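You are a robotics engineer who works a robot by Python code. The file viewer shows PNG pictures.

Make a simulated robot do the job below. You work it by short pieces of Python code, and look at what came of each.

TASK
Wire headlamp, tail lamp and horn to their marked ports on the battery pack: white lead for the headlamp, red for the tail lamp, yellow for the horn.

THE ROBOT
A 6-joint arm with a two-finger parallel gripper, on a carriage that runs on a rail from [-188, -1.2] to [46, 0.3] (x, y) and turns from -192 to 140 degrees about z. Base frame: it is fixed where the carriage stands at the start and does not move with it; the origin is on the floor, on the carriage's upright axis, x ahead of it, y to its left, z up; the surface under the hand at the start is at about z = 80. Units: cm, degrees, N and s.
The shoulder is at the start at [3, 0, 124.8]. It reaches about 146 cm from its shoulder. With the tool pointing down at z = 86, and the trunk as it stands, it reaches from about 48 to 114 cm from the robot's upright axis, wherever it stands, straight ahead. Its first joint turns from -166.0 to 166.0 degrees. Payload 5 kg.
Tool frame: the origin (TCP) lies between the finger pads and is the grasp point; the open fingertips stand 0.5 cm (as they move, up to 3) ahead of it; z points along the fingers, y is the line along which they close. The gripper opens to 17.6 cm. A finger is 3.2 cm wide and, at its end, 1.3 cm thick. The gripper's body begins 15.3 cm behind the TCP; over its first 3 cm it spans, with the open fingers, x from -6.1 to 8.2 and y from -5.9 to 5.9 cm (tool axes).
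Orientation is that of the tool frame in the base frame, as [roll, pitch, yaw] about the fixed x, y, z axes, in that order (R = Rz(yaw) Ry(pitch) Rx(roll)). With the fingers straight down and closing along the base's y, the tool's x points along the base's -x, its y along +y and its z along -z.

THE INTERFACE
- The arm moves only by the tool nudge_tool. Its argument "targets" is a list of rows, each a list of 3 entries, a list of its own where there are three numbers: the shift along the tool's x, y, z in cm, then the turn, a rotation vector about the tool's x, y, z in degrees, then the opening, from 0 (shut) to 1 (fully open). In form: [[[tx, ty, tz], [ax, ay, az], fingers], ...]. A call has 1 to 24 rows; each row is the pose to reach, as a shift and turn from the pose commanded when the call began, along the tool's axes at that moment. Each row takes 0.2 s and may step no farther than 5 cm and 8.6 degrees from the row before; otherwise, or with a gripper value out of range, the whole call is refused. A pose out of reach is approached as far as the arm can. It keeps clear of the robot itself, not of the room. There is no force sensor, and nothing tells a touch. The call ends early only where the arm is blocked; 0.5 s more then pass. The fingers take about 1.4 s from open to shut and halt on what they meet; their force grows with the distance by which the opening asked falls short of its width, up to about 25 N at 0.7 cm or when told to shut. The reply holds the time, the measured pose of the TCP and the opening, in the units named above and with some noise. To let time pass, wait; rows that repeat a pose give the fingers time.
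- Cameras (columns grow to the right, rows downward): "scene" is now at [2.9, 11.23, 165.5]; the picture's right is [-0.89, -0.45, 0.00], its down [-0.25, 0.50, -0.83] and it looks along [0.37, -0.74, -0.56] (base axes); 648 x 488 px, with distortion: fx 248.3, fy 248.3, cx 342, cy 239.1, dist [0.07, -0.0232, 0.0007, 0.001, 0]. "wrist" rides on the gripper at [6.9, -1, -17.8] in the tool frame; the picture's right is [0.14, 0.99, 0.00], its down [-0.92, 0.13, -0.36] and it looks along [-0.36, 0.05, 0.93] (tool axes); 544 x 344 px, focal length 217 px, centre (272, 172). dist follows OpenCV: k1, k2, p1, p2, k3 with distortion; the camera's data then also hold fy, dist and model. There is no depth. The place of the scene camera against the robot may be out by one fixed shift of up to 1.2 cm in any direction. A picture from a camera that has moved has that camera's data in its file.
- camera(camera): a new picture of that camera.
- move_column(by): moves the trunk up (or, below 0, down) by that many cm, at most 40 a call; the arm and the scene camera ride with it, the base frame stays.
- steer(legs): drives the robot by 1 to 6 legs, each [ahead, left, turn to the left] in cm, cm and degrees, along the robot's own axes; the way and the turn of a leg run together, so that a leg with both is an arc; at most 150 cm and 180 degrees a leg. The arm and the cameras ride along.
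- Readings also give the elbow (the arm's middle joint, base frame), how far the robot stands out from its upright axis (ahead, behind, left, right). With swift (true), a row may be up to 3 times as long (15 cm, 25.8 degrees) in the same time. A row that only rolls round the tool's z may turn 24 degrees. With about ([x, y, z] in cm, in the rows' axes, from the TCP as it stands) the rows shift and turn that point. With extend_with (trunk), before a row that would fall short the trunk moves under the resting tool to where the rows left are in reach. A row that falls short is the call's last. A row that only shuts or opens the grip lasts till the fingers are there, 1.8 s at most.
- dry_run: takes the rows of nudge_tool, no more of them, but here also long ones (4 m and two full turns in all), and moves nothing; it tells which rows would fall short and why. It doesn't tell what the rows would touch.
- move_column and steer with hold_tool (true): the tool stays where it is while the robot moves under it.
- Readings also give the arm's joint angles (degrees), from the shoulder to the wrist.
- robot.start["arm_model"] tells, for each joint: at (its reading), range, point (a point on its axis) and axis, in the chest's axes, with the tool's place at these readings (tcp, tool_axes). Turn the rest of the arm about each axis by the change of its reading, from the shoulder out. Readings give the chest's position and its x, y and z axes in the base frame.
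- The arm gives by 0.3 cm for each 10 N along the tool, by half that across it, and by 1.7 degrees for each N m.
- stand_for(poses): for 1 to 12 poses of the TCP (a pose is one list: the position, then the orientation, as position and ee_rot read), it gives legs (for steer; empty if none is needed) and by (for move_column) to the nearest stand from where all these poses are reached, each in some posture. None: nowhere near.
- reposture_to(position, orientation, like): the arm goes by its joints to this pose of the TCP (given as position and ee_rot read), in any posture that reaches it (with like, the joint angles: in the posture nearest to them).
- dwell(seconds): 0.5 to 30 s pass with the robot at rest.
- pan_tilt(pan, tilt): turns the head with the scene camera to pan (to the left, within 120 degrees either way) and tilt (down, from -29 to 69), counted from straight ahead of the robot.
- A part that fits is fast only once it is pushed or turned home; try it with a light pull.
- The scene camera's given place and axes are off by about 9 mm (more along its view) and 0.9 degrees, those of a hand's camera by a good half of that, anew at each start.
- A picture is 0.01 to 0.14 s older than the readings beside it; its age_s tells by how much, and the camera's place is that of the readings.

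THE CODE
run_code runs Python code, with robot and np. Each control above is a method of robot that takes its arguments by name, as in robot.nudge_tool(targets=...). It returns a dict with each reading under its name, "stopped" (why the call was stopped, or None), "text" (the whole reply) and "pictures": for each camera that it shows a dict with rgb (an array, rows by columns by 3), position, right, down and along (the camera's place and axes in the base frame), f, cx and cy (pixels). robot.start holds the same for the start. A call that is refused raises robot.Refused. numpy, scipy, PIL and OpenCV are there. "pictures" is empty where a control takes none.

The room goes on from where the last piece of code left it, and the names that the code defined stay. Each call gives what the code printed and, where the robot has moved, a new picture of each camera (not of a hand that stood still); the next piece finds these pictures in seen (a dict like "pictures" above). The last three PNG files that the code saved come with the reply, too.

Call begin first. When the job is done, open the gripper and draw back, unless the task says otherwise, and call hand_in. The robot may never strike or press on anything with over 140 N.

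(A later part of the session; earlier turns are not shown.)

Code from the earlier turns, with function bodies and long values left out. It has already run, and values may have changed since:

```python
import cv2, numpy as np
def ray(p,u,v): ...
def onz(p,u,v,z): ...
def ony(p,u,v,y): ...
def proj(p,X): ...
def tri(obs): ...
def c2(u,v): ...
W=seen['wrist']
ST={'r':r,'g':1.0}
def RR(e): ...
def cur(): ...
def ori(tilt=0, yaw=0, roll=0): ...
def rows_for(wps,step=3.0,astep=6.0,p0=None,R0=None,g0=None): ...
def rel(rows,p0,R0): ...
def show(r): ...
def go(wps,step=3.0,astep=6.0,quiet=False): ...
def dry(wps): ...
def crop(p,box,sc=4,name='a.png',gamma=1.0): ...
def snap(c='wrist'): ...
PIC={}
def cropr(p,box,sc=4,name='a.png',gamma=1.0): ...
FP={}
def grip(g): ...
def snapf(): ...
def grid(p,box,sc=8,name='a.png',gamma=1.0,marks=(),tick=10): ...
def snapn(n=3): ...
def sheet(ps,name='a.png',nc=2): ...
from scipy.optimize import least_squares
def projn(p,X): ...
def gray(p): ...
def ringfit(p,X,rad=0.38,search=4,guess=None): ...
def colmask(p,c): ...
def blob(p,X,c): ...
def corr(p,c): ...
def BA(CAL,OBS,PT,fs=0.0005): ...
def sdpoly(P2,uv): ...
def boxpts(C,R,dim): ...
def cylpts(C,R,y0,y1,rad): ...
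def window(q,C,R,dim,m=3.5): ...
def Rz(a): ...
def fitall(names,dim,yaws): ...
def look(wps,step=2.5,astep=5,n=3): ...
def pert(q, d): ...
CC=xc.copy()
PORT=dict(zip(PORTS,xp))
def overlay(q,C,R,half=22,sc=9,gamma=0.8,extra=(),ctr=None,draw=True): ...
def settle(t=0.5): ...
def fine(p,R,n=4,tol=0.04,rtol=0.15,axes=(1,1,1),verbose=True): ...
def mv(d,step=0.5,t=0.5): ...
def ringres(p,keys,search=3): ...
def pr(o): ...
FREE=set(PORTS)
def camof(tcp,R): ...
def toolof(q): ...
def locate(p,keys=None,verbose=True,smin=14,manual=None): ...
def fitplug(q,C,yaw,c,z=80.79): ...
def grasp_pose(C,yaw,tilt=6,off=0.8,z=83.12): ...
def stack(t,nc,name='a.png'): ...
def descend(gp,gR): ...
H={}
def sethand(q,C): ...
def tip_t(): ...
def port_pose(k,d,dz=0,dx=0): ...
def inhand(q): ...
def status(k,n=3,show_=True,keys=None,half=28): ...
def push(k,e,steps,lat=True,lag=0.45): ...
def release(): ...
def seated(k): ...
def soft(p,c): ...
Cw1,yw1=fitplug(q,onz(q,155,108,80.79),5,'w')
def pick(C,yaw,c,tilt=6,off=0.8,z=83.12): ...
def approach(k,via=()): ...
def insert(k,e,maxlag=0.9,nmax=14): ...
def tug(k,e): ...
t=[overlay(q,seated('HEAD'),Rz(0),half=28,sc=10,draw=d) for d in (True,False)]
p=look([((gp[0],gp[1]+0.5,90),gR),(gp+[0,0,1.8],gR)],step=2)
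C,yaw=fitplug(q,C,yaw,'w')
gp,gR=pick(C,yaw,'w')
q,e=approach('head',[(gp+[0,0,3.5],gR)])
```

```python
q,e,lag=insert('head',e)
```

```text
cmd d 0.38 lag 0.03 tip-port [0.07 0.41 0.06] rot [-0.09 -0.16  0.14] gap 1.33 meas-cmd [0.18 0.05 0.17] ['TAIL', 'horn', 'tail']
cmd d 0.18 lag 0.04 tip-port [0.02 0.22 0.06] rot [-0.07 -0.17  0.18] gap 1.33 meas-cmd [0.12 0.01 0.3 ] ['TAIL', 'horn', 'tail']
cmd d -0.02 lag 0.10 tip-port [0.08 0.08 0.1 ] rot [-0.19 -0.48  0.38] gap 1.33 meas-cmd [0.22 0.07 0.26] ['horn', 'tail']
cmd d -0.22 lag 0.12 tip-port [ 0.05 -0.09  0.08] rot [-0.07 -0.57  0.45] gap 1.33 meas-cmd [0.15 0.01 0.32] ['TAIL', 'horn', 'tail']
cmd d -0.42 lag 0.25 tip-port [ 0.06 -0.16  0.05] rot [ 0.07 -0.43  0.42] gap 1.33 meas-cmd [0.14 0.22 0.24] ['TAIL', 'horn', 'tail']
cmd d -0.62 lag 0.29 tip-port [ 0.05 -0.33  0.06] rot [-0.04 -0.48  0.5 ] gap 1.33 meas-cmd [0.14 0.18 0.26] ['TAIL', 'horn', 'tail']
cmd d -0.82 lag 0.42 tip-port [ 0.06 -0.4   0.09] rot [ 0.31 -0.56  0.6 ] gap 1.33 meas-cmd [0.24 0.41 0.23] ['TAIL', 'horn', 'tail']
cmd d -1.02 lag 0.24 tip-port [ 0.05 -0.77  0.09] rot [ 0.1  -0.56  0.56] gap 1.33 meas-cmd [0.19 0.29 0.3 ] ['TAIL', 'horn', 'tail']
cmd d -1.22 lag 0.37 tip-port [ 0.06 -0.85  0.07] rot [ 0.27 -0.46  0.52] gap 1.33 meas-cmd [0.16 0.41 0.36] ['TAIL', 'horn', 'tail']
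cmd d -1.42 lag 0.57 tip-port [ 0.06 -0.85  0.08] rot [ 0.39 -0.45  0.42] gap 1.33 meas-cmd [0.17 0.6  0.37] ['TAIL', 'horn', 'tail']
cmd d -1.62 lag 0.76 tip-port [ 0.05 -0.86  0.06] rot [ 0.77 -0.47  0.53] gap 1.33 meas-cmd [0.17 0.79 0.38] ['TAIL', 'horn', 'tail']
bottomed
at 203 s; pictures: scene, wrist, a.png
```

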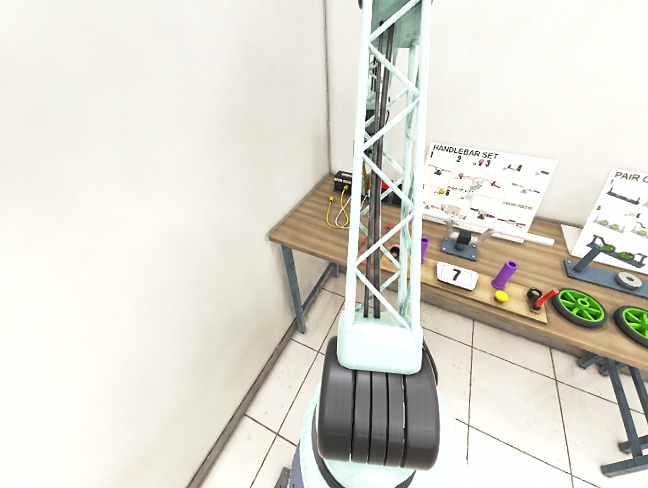

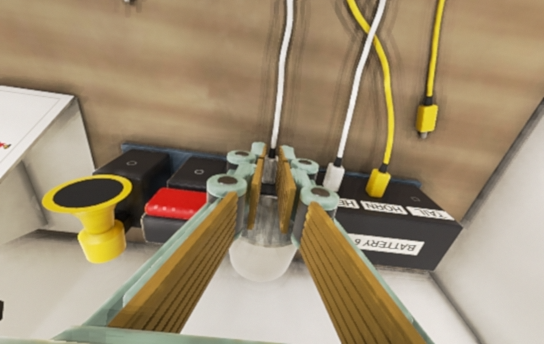

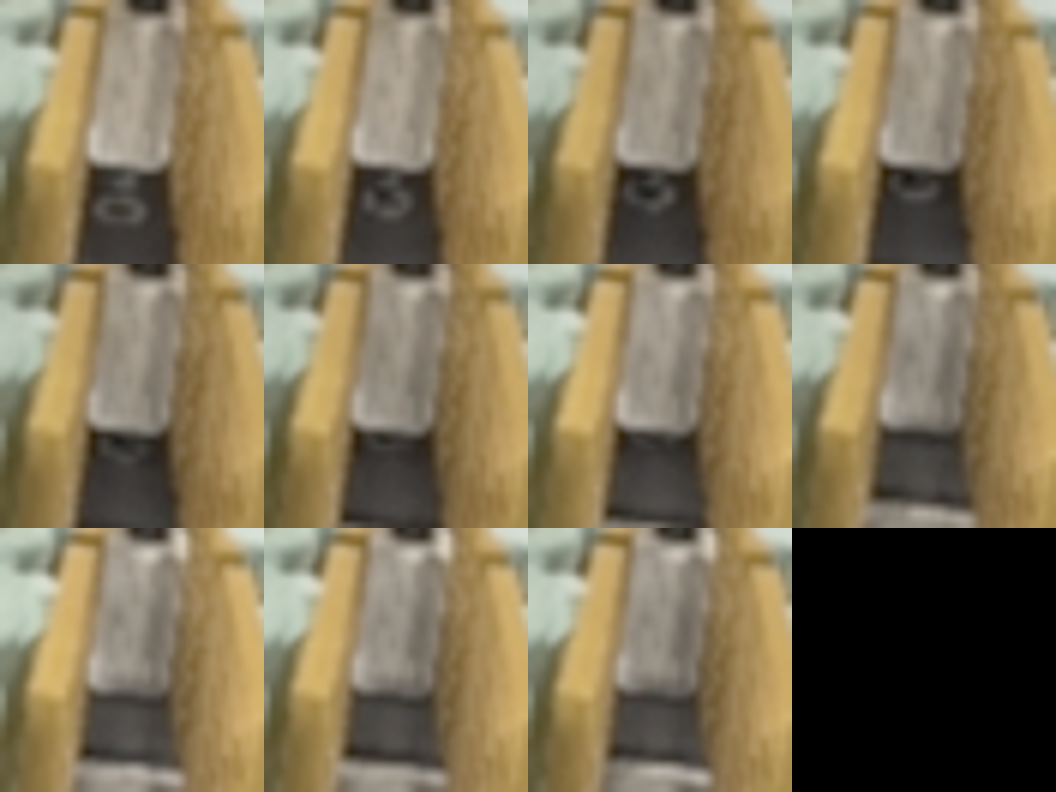

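```python
q,e=tug('head',e)
assert e[1]<-0.8
release(); FREE.discard('head')
q=locate(snapn(3))
stack([overlay(q,seated('head'),Rz(0),half=28,sc=10,draw=d) for d in (True,False)],2,'b.png')
go([((72,-74,95),ori(6))]); grip(0.8)
p=look([((73,-67,101),ori(0))]); q=locate(p); OV=q
crop(q,(60,0,460,260),3,'a.png')
```

```text
cmd d -0.07 tip-port [ 0.07 -0.84  0.09] rot [-0.14 -0.45  0.31] gap 1.33 meas-cmd [0.18 0.04 0.34] ['TAIL', 'horn', 'tail']
cmd d 0.13 tip-port [ 0.07 -0.83  0.09] rot [-0.58 -0.47  0.35] gap 1.33 meas-cmd [ 0.18 -0.13  0.32] ['TAIL', 'horn', 'tail']
cmd d -0.62 tip-port [ 0.07 -0.85  0.09] rot [ 0.41 -0.45  0.4 ] gap 1.33 meas-cmd [0.18 0.56 0.36] ['TAIL', 'horn', 'tail']
cmd d -0.27 tip-port [ 0.07 -0.84  0.09] rot [ 0.14 -0.5   0.37] gap 1.33 meas-cmd [0.18 0.23 0.35] ['TAIL', 'horn', 'tail']
t 210.1 pos [71.04, -81.03, 86.77] rot [179.4, 6.1, 90.3] gap 3.01 j [69.5, 42.9, 0.0, 94.3, -2.6, 37.0, 21.7] stopped None
t 212.1 pos [70.97, -79.6, 90.72] rot [179.5, 6.2, 90.3] gap 3.01 j [69.2, 39.6, 0.0, 95.5, -2.6, 38.9, 22.0] stopped None
 err [ 0.   -0.03  0.03] [-0.25 -0.5   0.35]
loc d [ 0.13 -0.02 -0.04  0.   -0.05  0.03] horn[0.04 0.01](16) tcp [ 71.   -79.41  90.81]
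t 213.9 pos [71.91, -74.06, 95.02] rot [179.5, 6.4, 90.4] gap 3.01 j [67.0, 33.9, 0.0, 101.3, -3.2, 38.8, 24.6] stopped None
 err [-0.09 -0.06  0.02] [-0.4  -0.5   0.45]
t 215.0 pos [71.93, -74.06, 95.0] rot [179.7, 5.9, 90.4] gap 14.15 j [67.0, 34.1, 0.0, 100.7, -3.1, 39.6, 24.5] stopped None
t 216.3 pos [73.03, -66.93, 101.11] rot [-180.0, 0.2, 90.4] gap 14.15 j [65.0, 28.7, 0.0, 102.1, -0.1, 49.0, 24.3] stopped None
 err [0.03 0.07 0.11] [-0.2 -0.   0.4]
loc d [0. 0. 0. 0. 0. 0.]  tcp [ 72.9  -66.99 101.09]
at 217 s; pictures: scene, wrist, b.png, a.png
```

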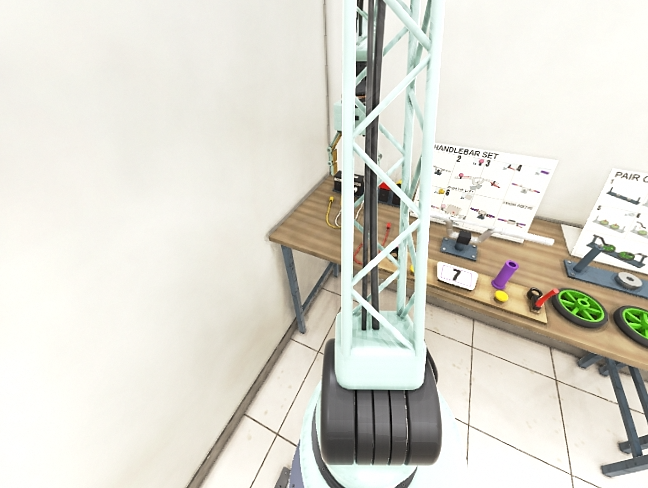

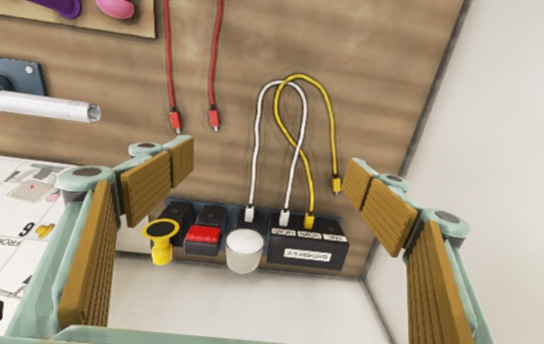

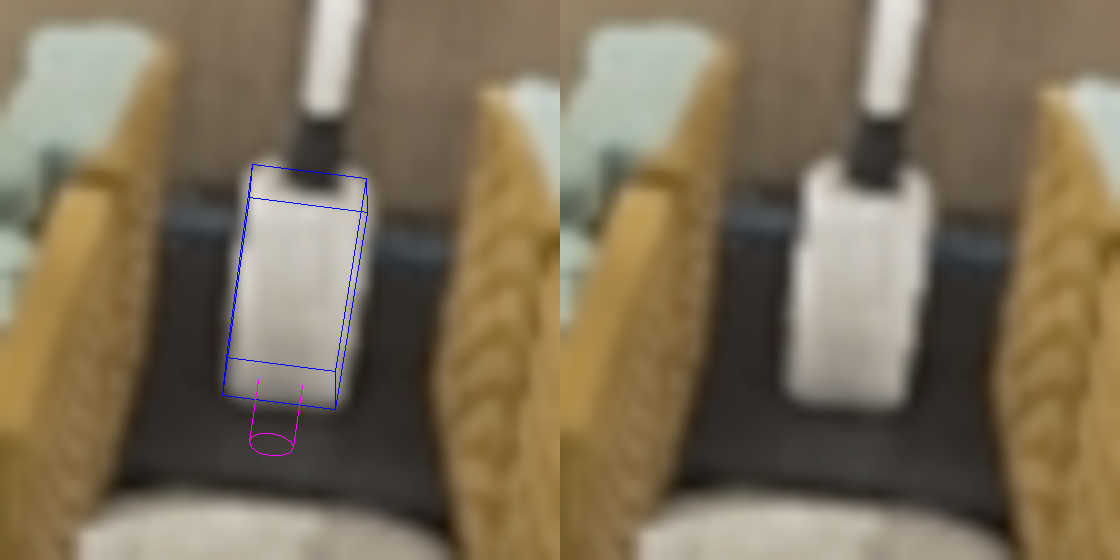

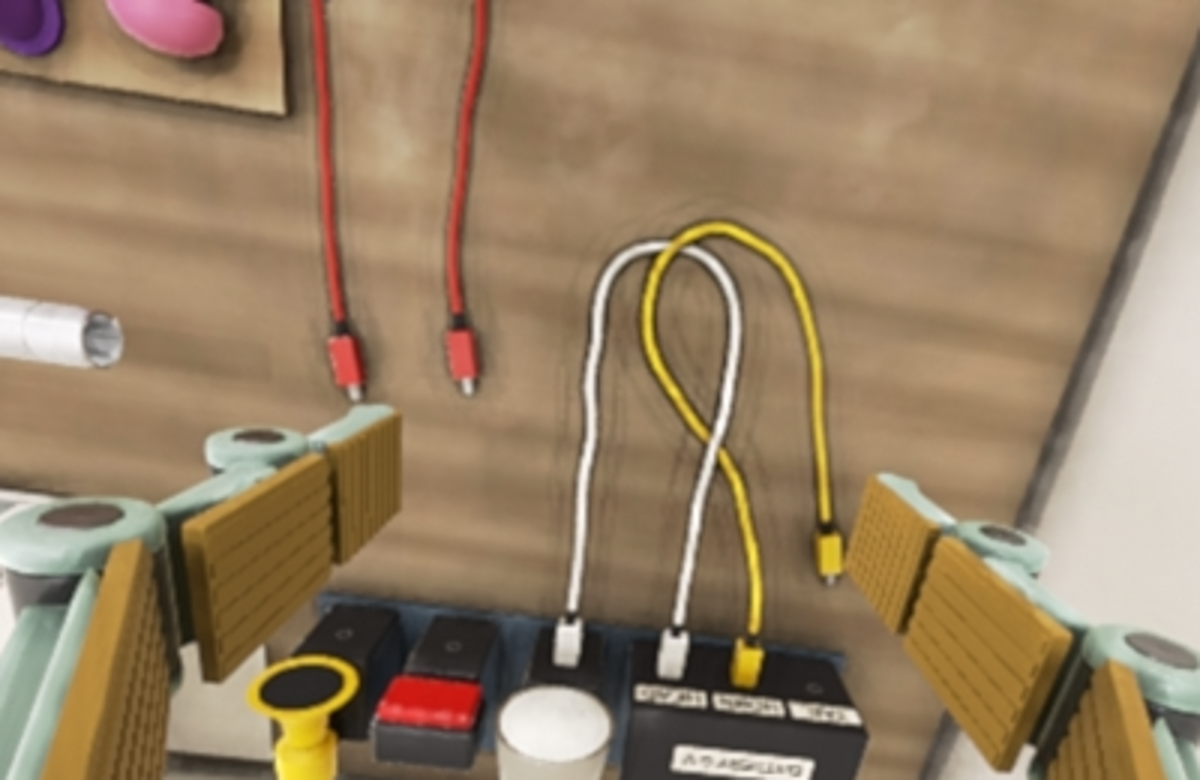

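```python
print('poster top',tri([(corr(W,CC),63,167),(corr(PIC['a'],CC),107,309),(corr(FP[0.0],CC),33,332)]))
print('hb',tri([(corr(W,CC),262,173),(corr(PIC['a'],CC),152,113),(corr(FP[0.0],CC),59,68),(OV,94,113)]))
C,yaw=fitplug(OV,onz(OV,336,184,80.79),15,'y'); print(C,yaw)
gp,gR=grasp_pose(C,yaw,8); grip(0.19)
p=look([((gp[0],gp[1]+0.5,91),gR),(gp+[0,0,1.8],gR)],step=2)
q=locate(p); C,yaw=fitplug(q,C,yaw,'y'); print(C,yaw, 'in tool',q['Rt'].inv().apply(C-q['t']))
stack([overlay(q,C,Rz(yaw),half=28,sc=10,draw=d) for d in (True,False)],2)
```

```text
poster top (array([ 49.76, -94.79, 105.89]), [array([-0.4,  1. ]), array([-2.4,  1.4]), array([ 2.9, -2.9])])
hb (array([ 52.27, -65.89,  92.82]), [array([0.3, 0. ]), array([-0.4,  0.4]), array([-0.9, -0.4]), array([1.4, 0.2])])
[ 86.59 -75.81  80.79] 16.748850149612704
t 218.6 pos [73.02, -66.96, 101.12] rot [179.9, -0.1, 90.5] gap 3.28 j [65.1, 28.9, 0.0, 101.8, 0.1, 49.5, 24.1] stopped None
t 221.9 pos [86.29, -74.79, 85.05] rot [179.9, 8.2, 106.9] gap 3.28 j [58.5, 43.8, 0.0, 95.3, -3.3, 33.1, 16.7] stopped None
 err [ 0.03 -0.06  0.13] [-0.16 -0.15  0.17]
loc d [-0.02  0.05 -0.06  0.02  0.   -0.01] TAIL[ 0.   -0.03](38) tcp [ 86.33 -74.69  85.11]
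[ 86.66 -75.54  80.79] 15.502018431261774 in tool [-0.29  0.05  4.41]
at 223 s; pictures: scene, wrist, a.png
```

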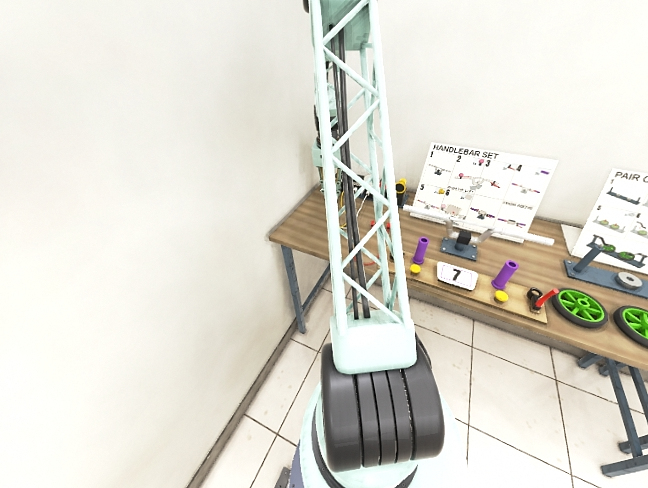

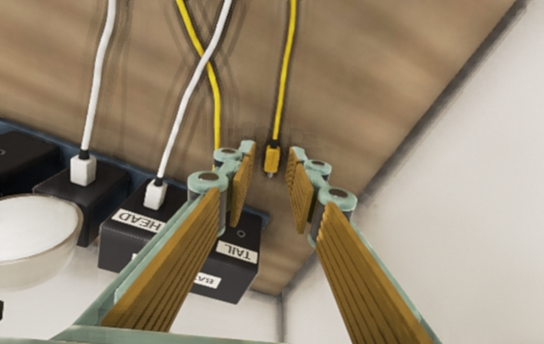

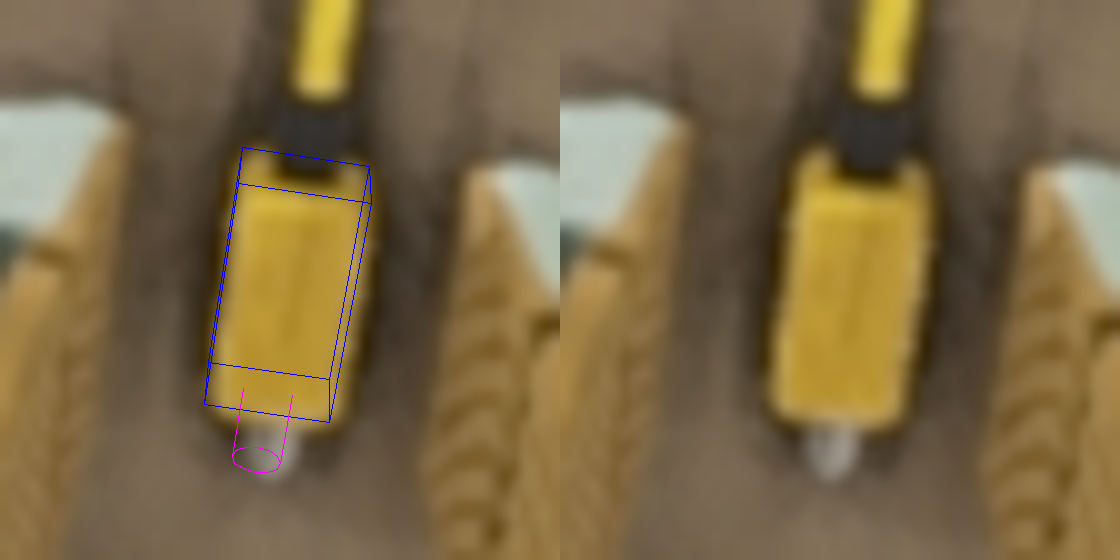

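```python
grip(0.16)
gp,gR=pick(np.array([86.72,-75.63,80.79]),18,'y',tilt=8,off=0.85,z=83.15)
```

```text
t 223.4 pos [86.29, -74.78, 85.04] rot [179.9, 8.2, 106.9] gap 2.81 j [58.5, 43.8, 0.0, 95.4, -3.3, 33.0, 16.8] stopped None
at [ 86.32 -74.44  83.24] want [ 86.35 -74.51  83.15] cmd [ 86.35 -74.51  82.99]
loc d [-0.01 -0.08  0.1  -0.03 -0.   -0.  ] TAIL[-0.01  0.03](52) tcp [ 86.45 -74.41  83.27]
refit [ 86.65 -75.62  80.79] 22.679771286475685 prev [ 86.72 -75.63  80.79] 18
t 229.9 pos [86.32, -74.44, 83.24] rot [179.8, 8.1, 107.9] gap 1.32 j [58.4, 44.8, 0.0, 96.1, -3.3, 31.2, 15.9] stopped None
loc d [0. 0. 0. 0. 0. 0.]  tcp [ 86.45 -74.32  83.17]
hand [-0.86 -0.19  2.62] [ 0.99  0.   -0.14]
at 231 s; pictures: scene, wrist, a.png, b.png
```

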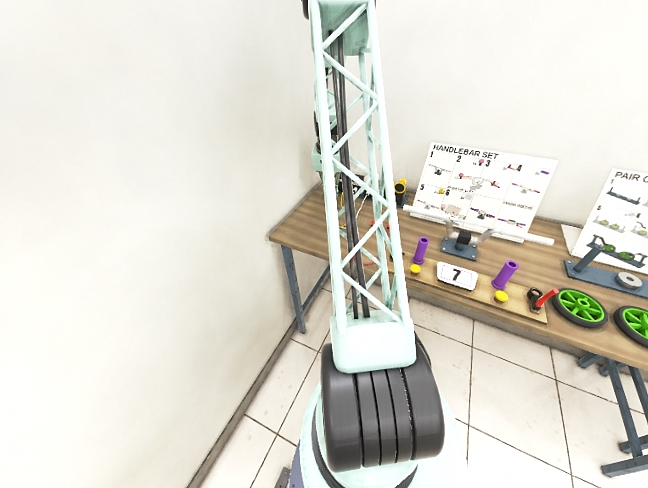

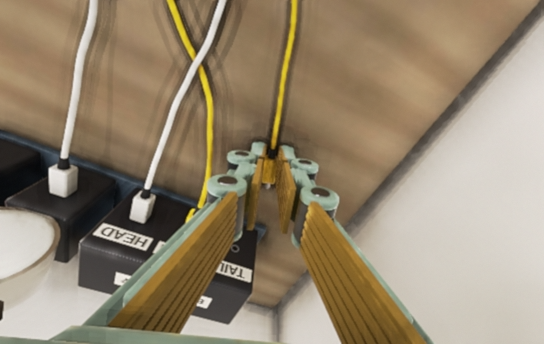

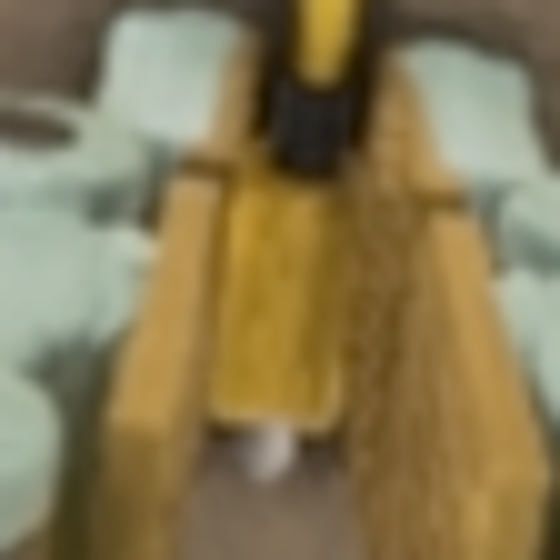

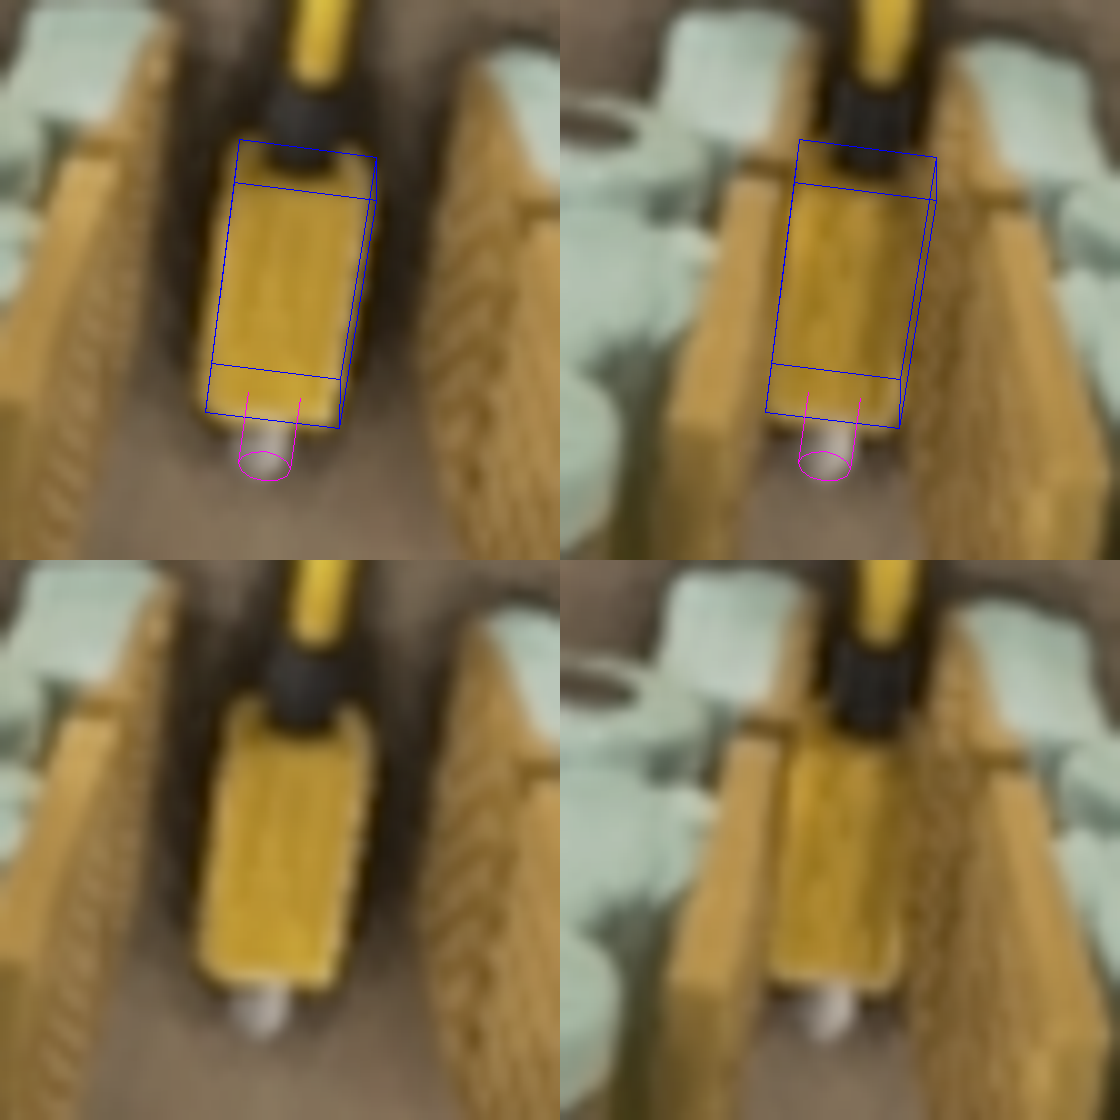

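```python
H['C']=np.array([-0.87,-0.03,2.58])
tp,tR=port_pose('horn',2.0); print(tp)
go([(gp+[0,0.3,4],gR),((86,-73,94),tR),((78,-73,95),tR)],step=1.2,astep=4); settle(0.5); a=snapn(1)
go([((70,-74,94),tR)],step=1.2); settle(0.5); b=snapn(1)
go([((63,-75,92),tR)],step=1.2); settle(0.5); c=snapn(1)
sheet([a,b,c])
```

```text
[ 57.71 -77.93  86.98]
t 234.6 pos [77.9, -73.02, 95.26] rot [179.7, 8.0, 90.4] gap 1.32 j [62.3, 34.4, 0.0, 100.0, -5.4, 38.4, 31.0] stopped None
 err [-0.1  -0.02  0.26] [ 0.11 -0.3   0.44]
t 236.8 pos [69.85, -74.02, 94.27] rot [179.6, 8.1, 90.3] gap 1.32 j [68.1, 33.4, 0.0, 103.9, -4.4, 35.2, 24.6] stopped None
 err [-0.15 -0.02  0.27] [ 0.01 -0.4   0.36]
t 239.2 pos [62.99, -75.07, 92.13] rot [179.7, 8.2, 90.4] gap 1.32 j [73.4, 33.9, 0.0, 106.2, -3.6, 32.1, 18.7] stopped None
 err [-0.01 -0.07  0.13] [-0.09 -0.3   0.44]
at 240 s; pictures: scene, wrist, a.png
```

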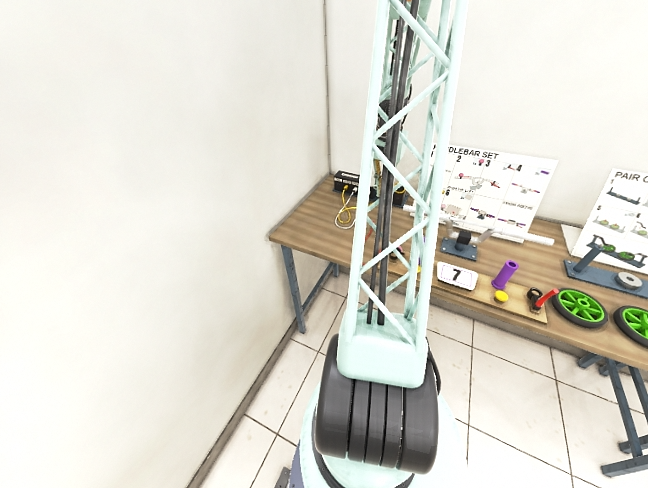

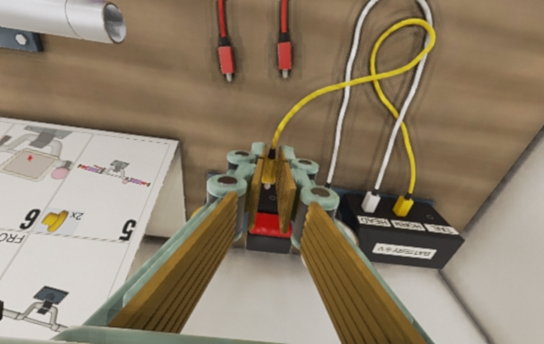

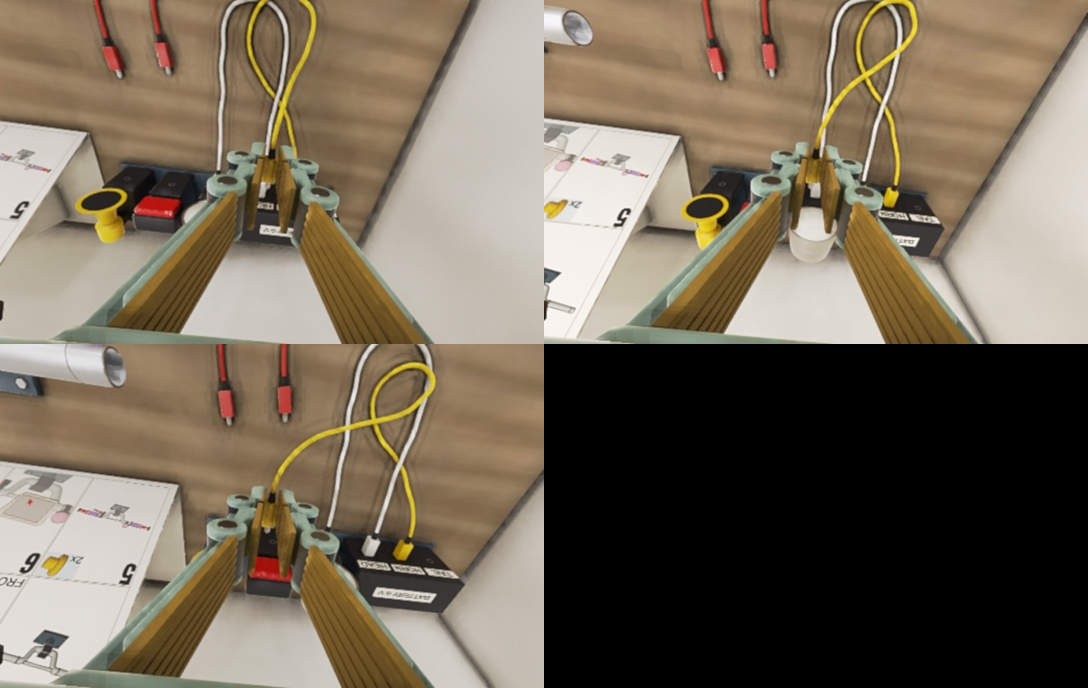

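```python
q,e=approach('horn',[((60,-76.5,89.5),tR)])
```

```text
t 242.6 pos [57.75, -77.95, 87.3] rot [179.8, 8.0, 90.3] gap 1.3 j [77.8, 38.0, 0.0, 105.6, -3.0, 28.5, 14.0] stopped None
 err [ 0.04 -0.02  0.32] [ 0.11 -0.2   0.33]
loc d [0. 0. 0. 0. 0. 0.]  tcp [ 57.78 -78.03  87.19]
tip-port [0.09 1.91 0.21] rot [ 0.05 -0.14  0.33] gap 1.3 meas-cmd [ 0.04 -0.02  0.31]
loc d [ 0.09  0.08 -0.05  0.02 -0.01  0.01] horn[ 0.03 -0.03](19) tcp [ 57.67 -78.83  86.95]
tip-port [-0.02  1.1  -0.03] rot [ 0.07 -0.1   0.35] gap 1.3 meas-cmd [ 0.03 -0.1   0.25]
loc d [0. 0. 0. 0. 0. 0.]  tcp [ 57.78 -79.57  86.94]
tip-port [ 0.09  0.36 -0.04] rot [ 0.06 -0.1   0.35] gap 1.3 meas-cmd [-0.09 -0.04  0.1 ]
at 248 s; pictures: scene, wrist, a.png
```

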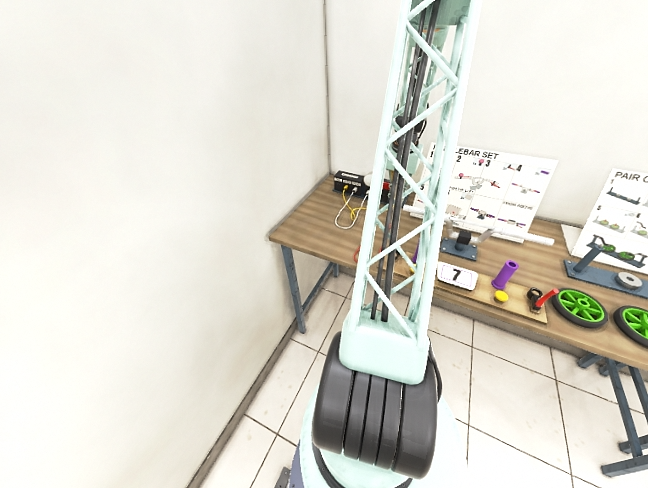

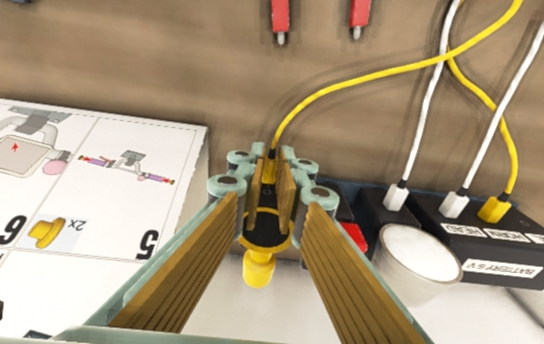

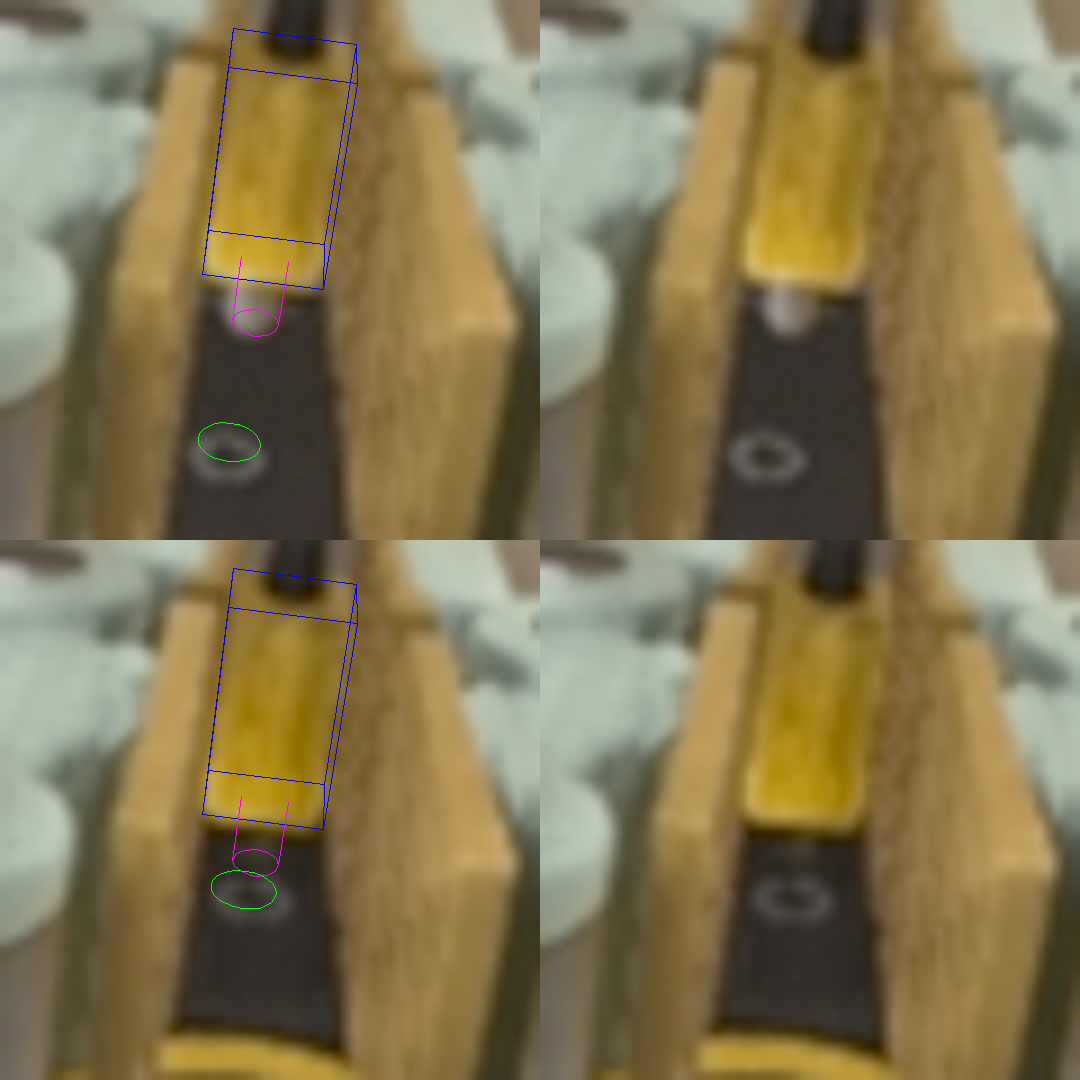

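```python
_locate=locate
TR={'ref':None}
def anchor(k,lms,n=4):
    p=snapn(n); q=corr(p,CC)
    uv,S=ringfit(q,PORT[k],search=2.0)
    ob=[(k,uv,S)]+[o for o in _locate(p,verbose=False)['ob'] if o[0]!=k]
    f=lambda d: np.concatenate([d[:3]/0.08,d[3:]/0.12]+[(projn(pert(q,d),PORT[kk])[0]-u)/0.15 for kk,u,s_ in ob])
    d=least_squares(f,np.zeros(6)).x; qq=pert(q,d); qq['t'],qq['Rt']=toolof(qq); qq['ob']=ob
    print('anchor',uv,S,d,[o[0] for o in ob])
    X=np.array([onz(qq,u,v,val) if ax=='z' else ony(qq,u,v,val) for u,v,ax,val in lms])
    TR['ref']=(qq,np.array([l[:2] for l in lms],np.float32),X)
    return qq,qq['t']+qq['Rt'].apply(tip_t())-PORT[k]
def locate(p,keys=None,verbose=True,**kw):
    if TR['ref'] is None: return _locate(p,keys,verbose,**kw)
    q0,uv0,X=TR['ref']; q=corr(p,CC)
    g=lambda x: cv2.cvtColor(x['rgb'],cv2.COLOR_RGB2GRAY)
    a,b=g(q0),g(q); b=np.clip(b*(a[:,330:].mean()/b[:,330:].mean()),0,255).astype(np.uint8)
    guess=projn(q,X).astype(np.float32)
    uv,st,er=cv2.calcOpticalFlowPyrLK(a,b,uv0.reshape(-1,1,2),guess.reshape(-1,1,2).copy(),winSize=(13,13),maxLevel=0,flags=cv2.OPTFLOW_USE_INITIAL_FLOW)
    uv=uv.reshape(-1,2); ok=(st.ravel()>0)&(np.linalg.norm(uv-guess,axis=1)<4.5)
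    f=lambda d: np.concatenate([d[:3]/0.12,d[3:]/0.15,((projn(pert(q,d),X[ok])-uv[ok])/0.25).ravel()])
    d=least_squares(f,np.zeros(6),loss='soft_l1',f_scale=1.5).x; qq=pert(q,d); qq['t'],qq['Rt']=toolof(qq)
    qq['ob']=[(f'{ok.sum()} lm rms {np.std(projn(qq,X[ok])-uv[ok]):.2f}',)]
    return qq
pz=lambda u,v: None
p=snapn(2); q=corr(p,CC)
# poster plane: bottom corner and top corner, normal in the y-z plane
B0=np.array([50.4,-78.6,80.8]);T0=np.array([49.8,-94.8,105.9]); nrm=np.cross([1,0,0],T0-B0)
def onposter(q,u,v):
    o,d=ray(q,u,v); return (u,v,'z',(o+d*((B0-o)@nrm)/(d@nrm))[2])
lms=[(402,185,'z',84.6),(461,192,'z',84.6),(502,198,'z',84.6),(463,229,'y',-83.35),(500,266,'z',87.9),(281,33,'z',80.8),(357,27,'z',80.8),onposter(q,149,243),onposter(q,130,157),onposter(q,204,128),onposter(q,45,233),onposter(q,60,157),(259,281,'y',-88.5)]
q,e=anchor('horn',lms); print(e)
grid(q,(0,0,544,344),2,marks=[l[:2] for l in lms],tick=50)
```

```text
anchor [266.91 191.51] 11.249476516349631 [-0.14  0.08 -0.06  0.02  0.01 -0.02] ['horn']
[-0.05  0.44 -0.11]
at 248 s; pictures: a.png
```

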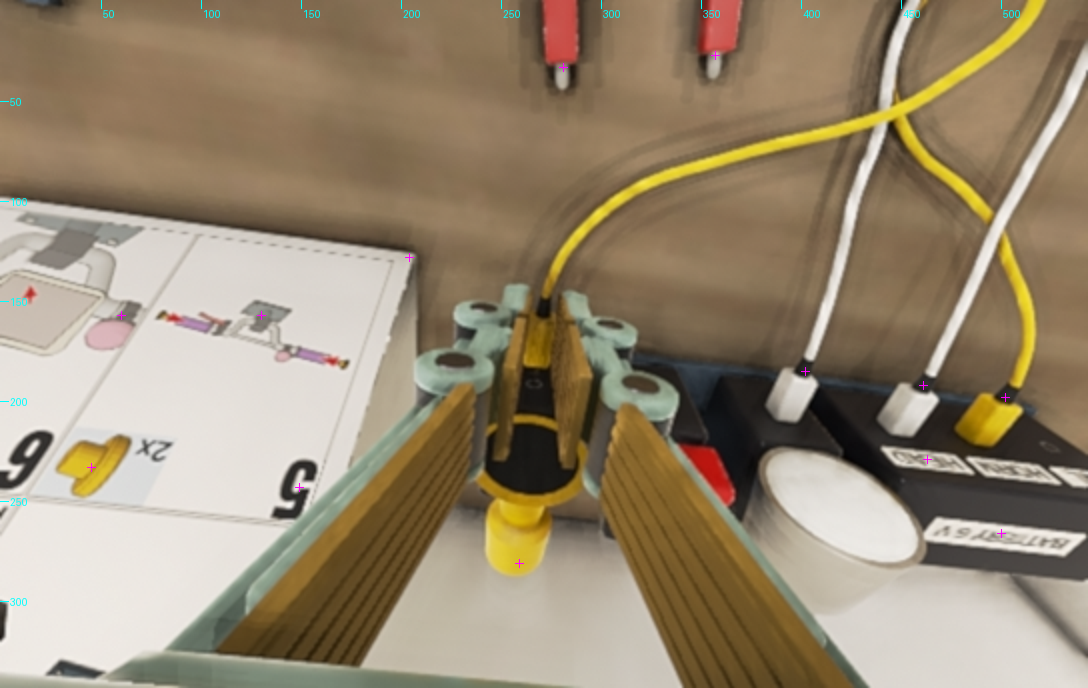

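```python
uv,S=ringfit(q,PORT['TAIL'],search=3); print(uv,S,projn(q,PORT['TAIL'])[0])
stack([overlay(q,seated(k),Rz(0),half=24,sc=8,extra=[PORT['TAIL']],gamma=0.6) for k in('head','HEAD','HORN')]+[overlay(q,PORT['TAIL'],Rz(0),half=24,sc=8,extra=[],draw=False,gamma=0.5),overlay(q,PORT['TAIL'],Rz(0),half=24,sc=8,extra=[PORT['TAIL']],draw=False,gamma=0.5)],3)
```

```text
[524.39 223.06] 11.089213349671414 [525.79 223.59]
at 248 s; pictures: a.png
```

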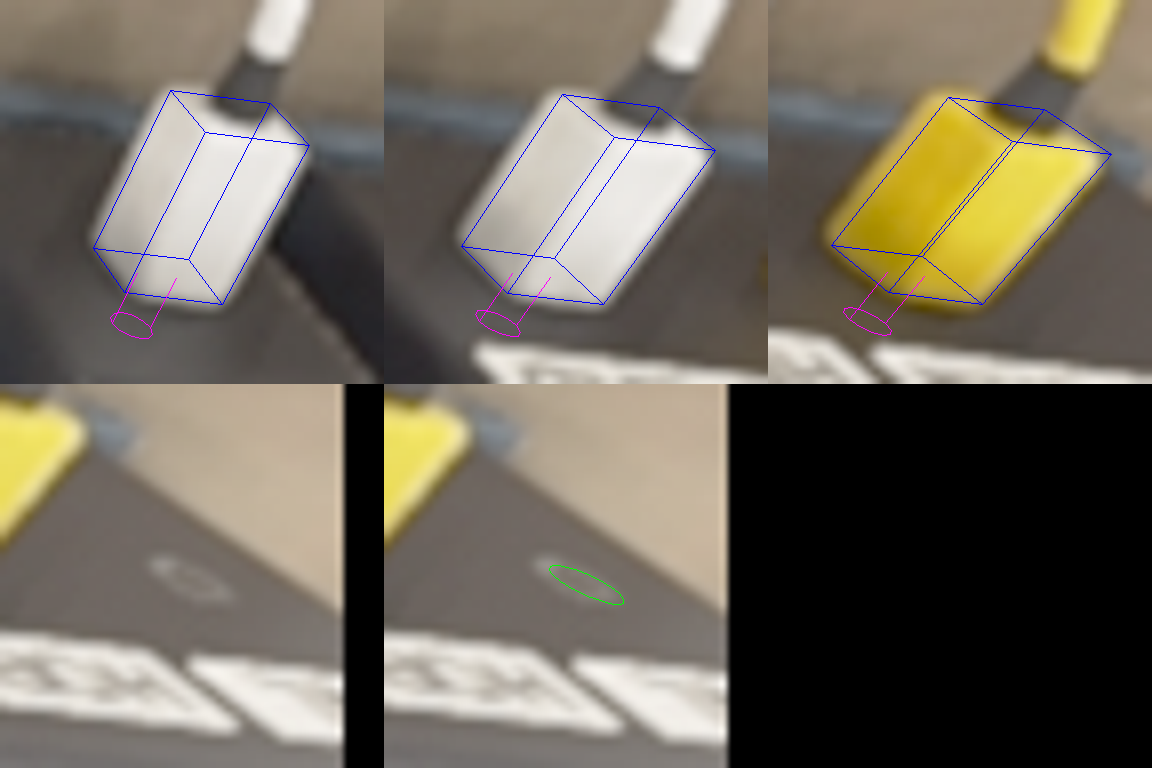

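```python
def anchor(ks,lms,n=4):
    p=snapn(n); q=corr(p,CC)
    ob=[(k,)+ringfit(q,PORT[k],search=2.5) for k in ks]
    f=lambda d: np.concatenate([d[:3]/0.08,d[3:]/0.12]+[(projn(pert(q,d),PORT[kk])[0]-u)/0.2 for kk,u,s_ in ob])
    d=least_squares(f,np.zeros(6)).x; qq=pert(q,d); qq['t'],qq['Rt']=toolof(qq); qq['ob']=ob
    print('anchor',d,[(k,projn(qq,PORT[k])[0]-u,round(S)) for k,u,S in ob])
    X=np.array([onz(qq,u,v,val) if ax=='z' else ony(qq,u,v,val) for u,v,ax,val in lms])
    TR['ref']=(qq,np.array([l[:2] for l in lms],np.float32),X)
    return qq,qq['t']+qq['Rt'].apply(tip_t())-PORT[ks[0]]
q,e=anchor(['horn','TAIL'],lms); print(e)
q,e,lag=insert('horn',e-[0.03,0,0.04])
```

```text
anchor [-0.15  0.12  0.    0.01 -0.09 -0.02] [('horn', array([-0.12, -0.11]), 11), ('TAIL', array([0.04, 0.04]), 11)]
[-0.05  0.48 -0.04]
cmd d 0.28 lag -0.05 tip-port [ 0.05  0.23 -0.04] rot [-0.04 -0.22  0.35] gap 1.3 meas-cmd [ 0.1  -0.08  0.14] ['13 lm rms 0.27']
cmd d 0.08 lag 0.01 tip-port [0.02 0.09 0.05] rot [-0.   -0.17  0.33] gap 1.3 meas-cmd [ 0.13 -0.11  0.13] ['13 lm rms 0.11']
cmd d -0.12 lag 0.03 tip-port [ 0.03 -0.09  0.07] rot [ 0.05 -0.26  0.39] gap 1.3 meas-cmd [0.07 0.05 0.22] ['13 lm rms 0.17']
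cmd d -0.32 lag 0.13 tip-port [ 0.03 -0.19  0.07] rot [ 0.16 -0.26  0.45] gap 1.3 meas-cmd [0.12 0.2  0.17] ['13 lm rms 0.13']
cmd d -0.52 lag 0.22 tip-port [ 0.04 -0.31  0.07] rot [ 0.36 -0.17  0.35] gap 1.3 meas-cmd [0.07 0.09 0.26] ['13 lm rms 0.15']
cmd d -0.72 lag 0.33 tip-port [ 0.04 -0.39  0.07] rot [ 0.49 -0.22  0.48] gap 1.3 meas-cmd [0.02 0.23 0.18] ['13 lm rms 0.16']
cmd d -0.92 lag 0.26 tip-port [ 0.06 -0.66  0.08] rot [ 0.42 -0.12  0.3 ] gap 1.3 meas-cmd [0.11 0.04 0.25] ['13 lm rms 0.28']
cmd d -1.12 lag 0.27 tip-port [ 0.05 -0.85  0.08] rot [ 0.37 -0.17  0.35] gap 1.3 meas-cmd [0.17 0.26 0.15] ['13 lm rms 0.38']
cmd d -1.32 lag 0.42 tip-port [ 0.04 -0.91  0.07] rot [ 0.61 -0.16  0.35] gap 1.3 meas-cmd [0.17 0.45 0.18] ['13 lm rms 0.35']
cmd d -1.52 lag 0.61 tip-port [ 0.05 -0.91  0.08] rot [ 0.74 -0.17  0.43] gap 1.3 meas-cmd [0.16 0.64 0.19] ['13 lm rms 0.51']
bottomed
at 259 s; pictures: scene, wrist, a.png
```

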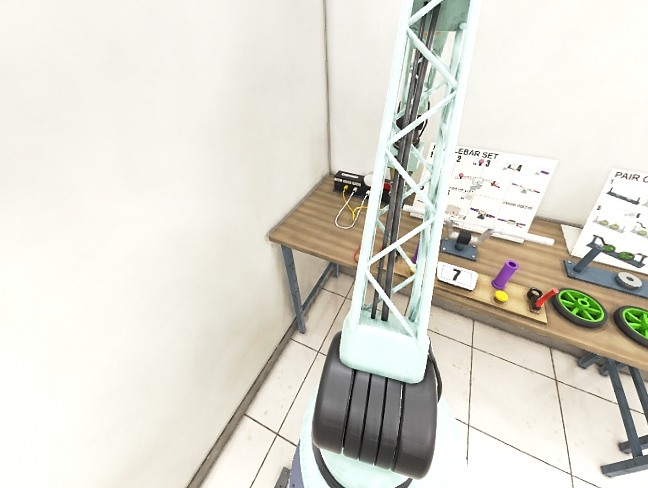

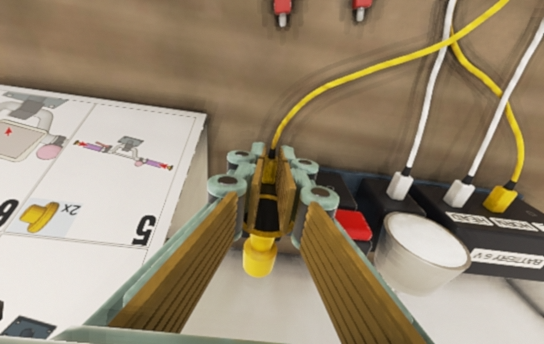

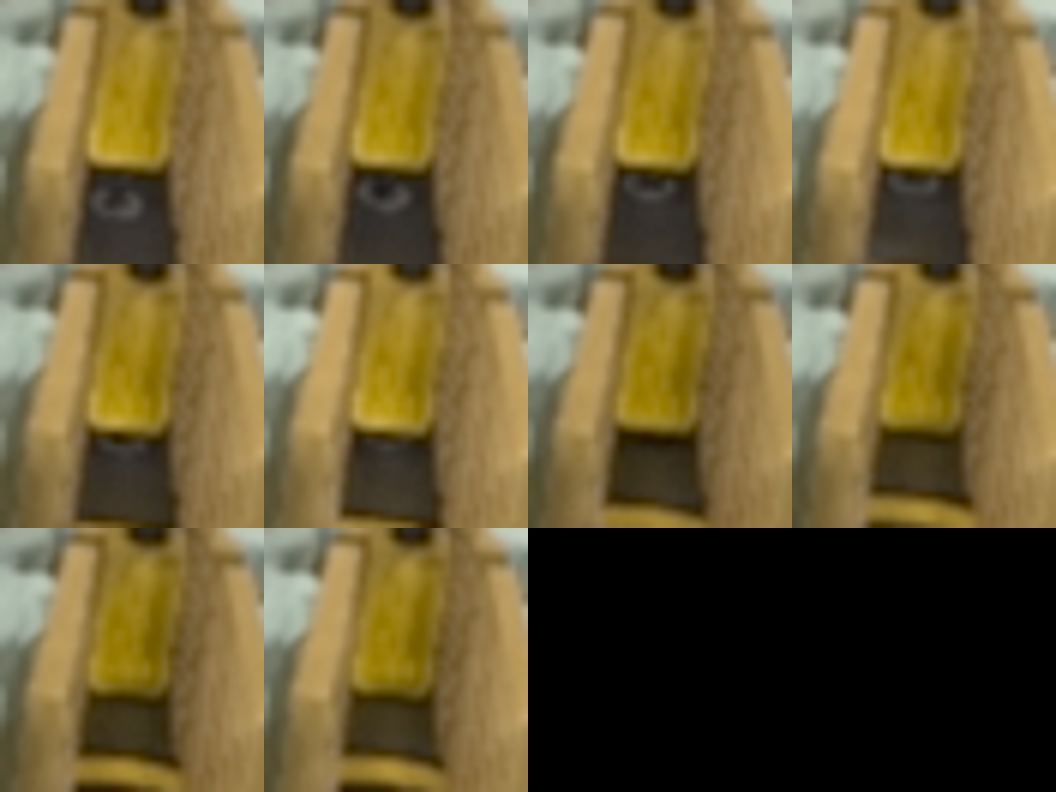

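```python
q,e=tug('horn',e)
assert e[1]<-0.8
release(); FREE.discard('horn'); TR['ref']=None
q=locate(snapn(3))
stack([overlay(q,seated('horn'),Rz(0),half=28,sc=10,draw=d) for d in (True,False)],2,'b.png')
go([((62,-76,96),ori(6)),((67,-72,98),ori(3))]); grip(0.7)
p=look([((68,-64,100),ori(0))]); q=locate(p); OV=q
crop(q,(60,0,460,260),3,'a.png')
```

```text
cmd d -0.28 tip-port [ 0.05 -0.91  0.08] rot [ 0.04 -0.23  0.4 ] gap 1.3 meas-cmd [0.16 0.03 0.16] ['13 lm rms 0.84']
cmd d -0.08 tip-port [ 0.05 -0.91  0.08] rot [-0.28 -0.27  0.45] gap 1.3 meas-cmd [ 0.15 -0.14  0.14] ['13 lm rms 0.41']
cmd d -0.83 tip-port [ 0.05 -0.91  0.08] rot [ 0.85 -0.12  0.36] gap 1.3 meas-cmd [0.17 0.55 0.2 ] ['13 lm rms 0.44']
cmd d -0.48 tip-port [ 0.04 -0.91  0.08] rot [ 0.45 -0.16  0.35] gap 1.3 meas-cmd [0.17 0.22 0.18] ['13 lm rms 0.84']
t 266.2 pos [57.71, -81.19, 87.01] rot [179.6, 8.2, 90.4] gap 3.02 j [78.5, 39.9, 0.0, 101.3, -2.1, 30.7, 12.5] stopped None
t 268.1 pos [57.92, -79.67, 90.98] rot [179.7, 8.3, 90.4] gap 3.02 j [78.2, 36.5, 0.0, 102.5, -2.2, 32.7, 12.8] stopped None
 err [ 0.26 -0.19  0.1 ] [-0.19 -0.3   0.44]
loc d [0. 0. 0. 0. 0. 0.]  tcp [ 57.55 -79.64  90.93]
t 270.7 pos [66.96, -72.07, 98.1] rot [179.9, 3.0, 90.3] gap 3.02 j [70.4, 31.0, 0.0, 102.2, -1.2, 43.9, 19.9] stopped None
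 err [-0.04 -0.07  0.1 ] [ 0.   -0.1   0.31]
t 271.9 pos [66.96, -72.07, 98.13] rot [179.8, 3.0, 90.3] gap 12.3 j [70.4, 31.0, 0.0, 102.1, -1.1, 44.0, 19.8] stopped None
t 273.2 pos [68.01, -63.98, 100.23] rot [180.0, 0.5, 90.2] gap 12.3 j [67.7, 25.8, 0.0, 109.0, -0.2, 44.7, 21.9] stopped None
 err [0.01 0.02 0.23] [-0.5 -0.   0.2]
loc d [0. 0. 0. 0. 0. 0.]  tcp [ 68.13 -63.95 100.16]
at 274 s; pictures: scene, wrist, b.png, a.png
```

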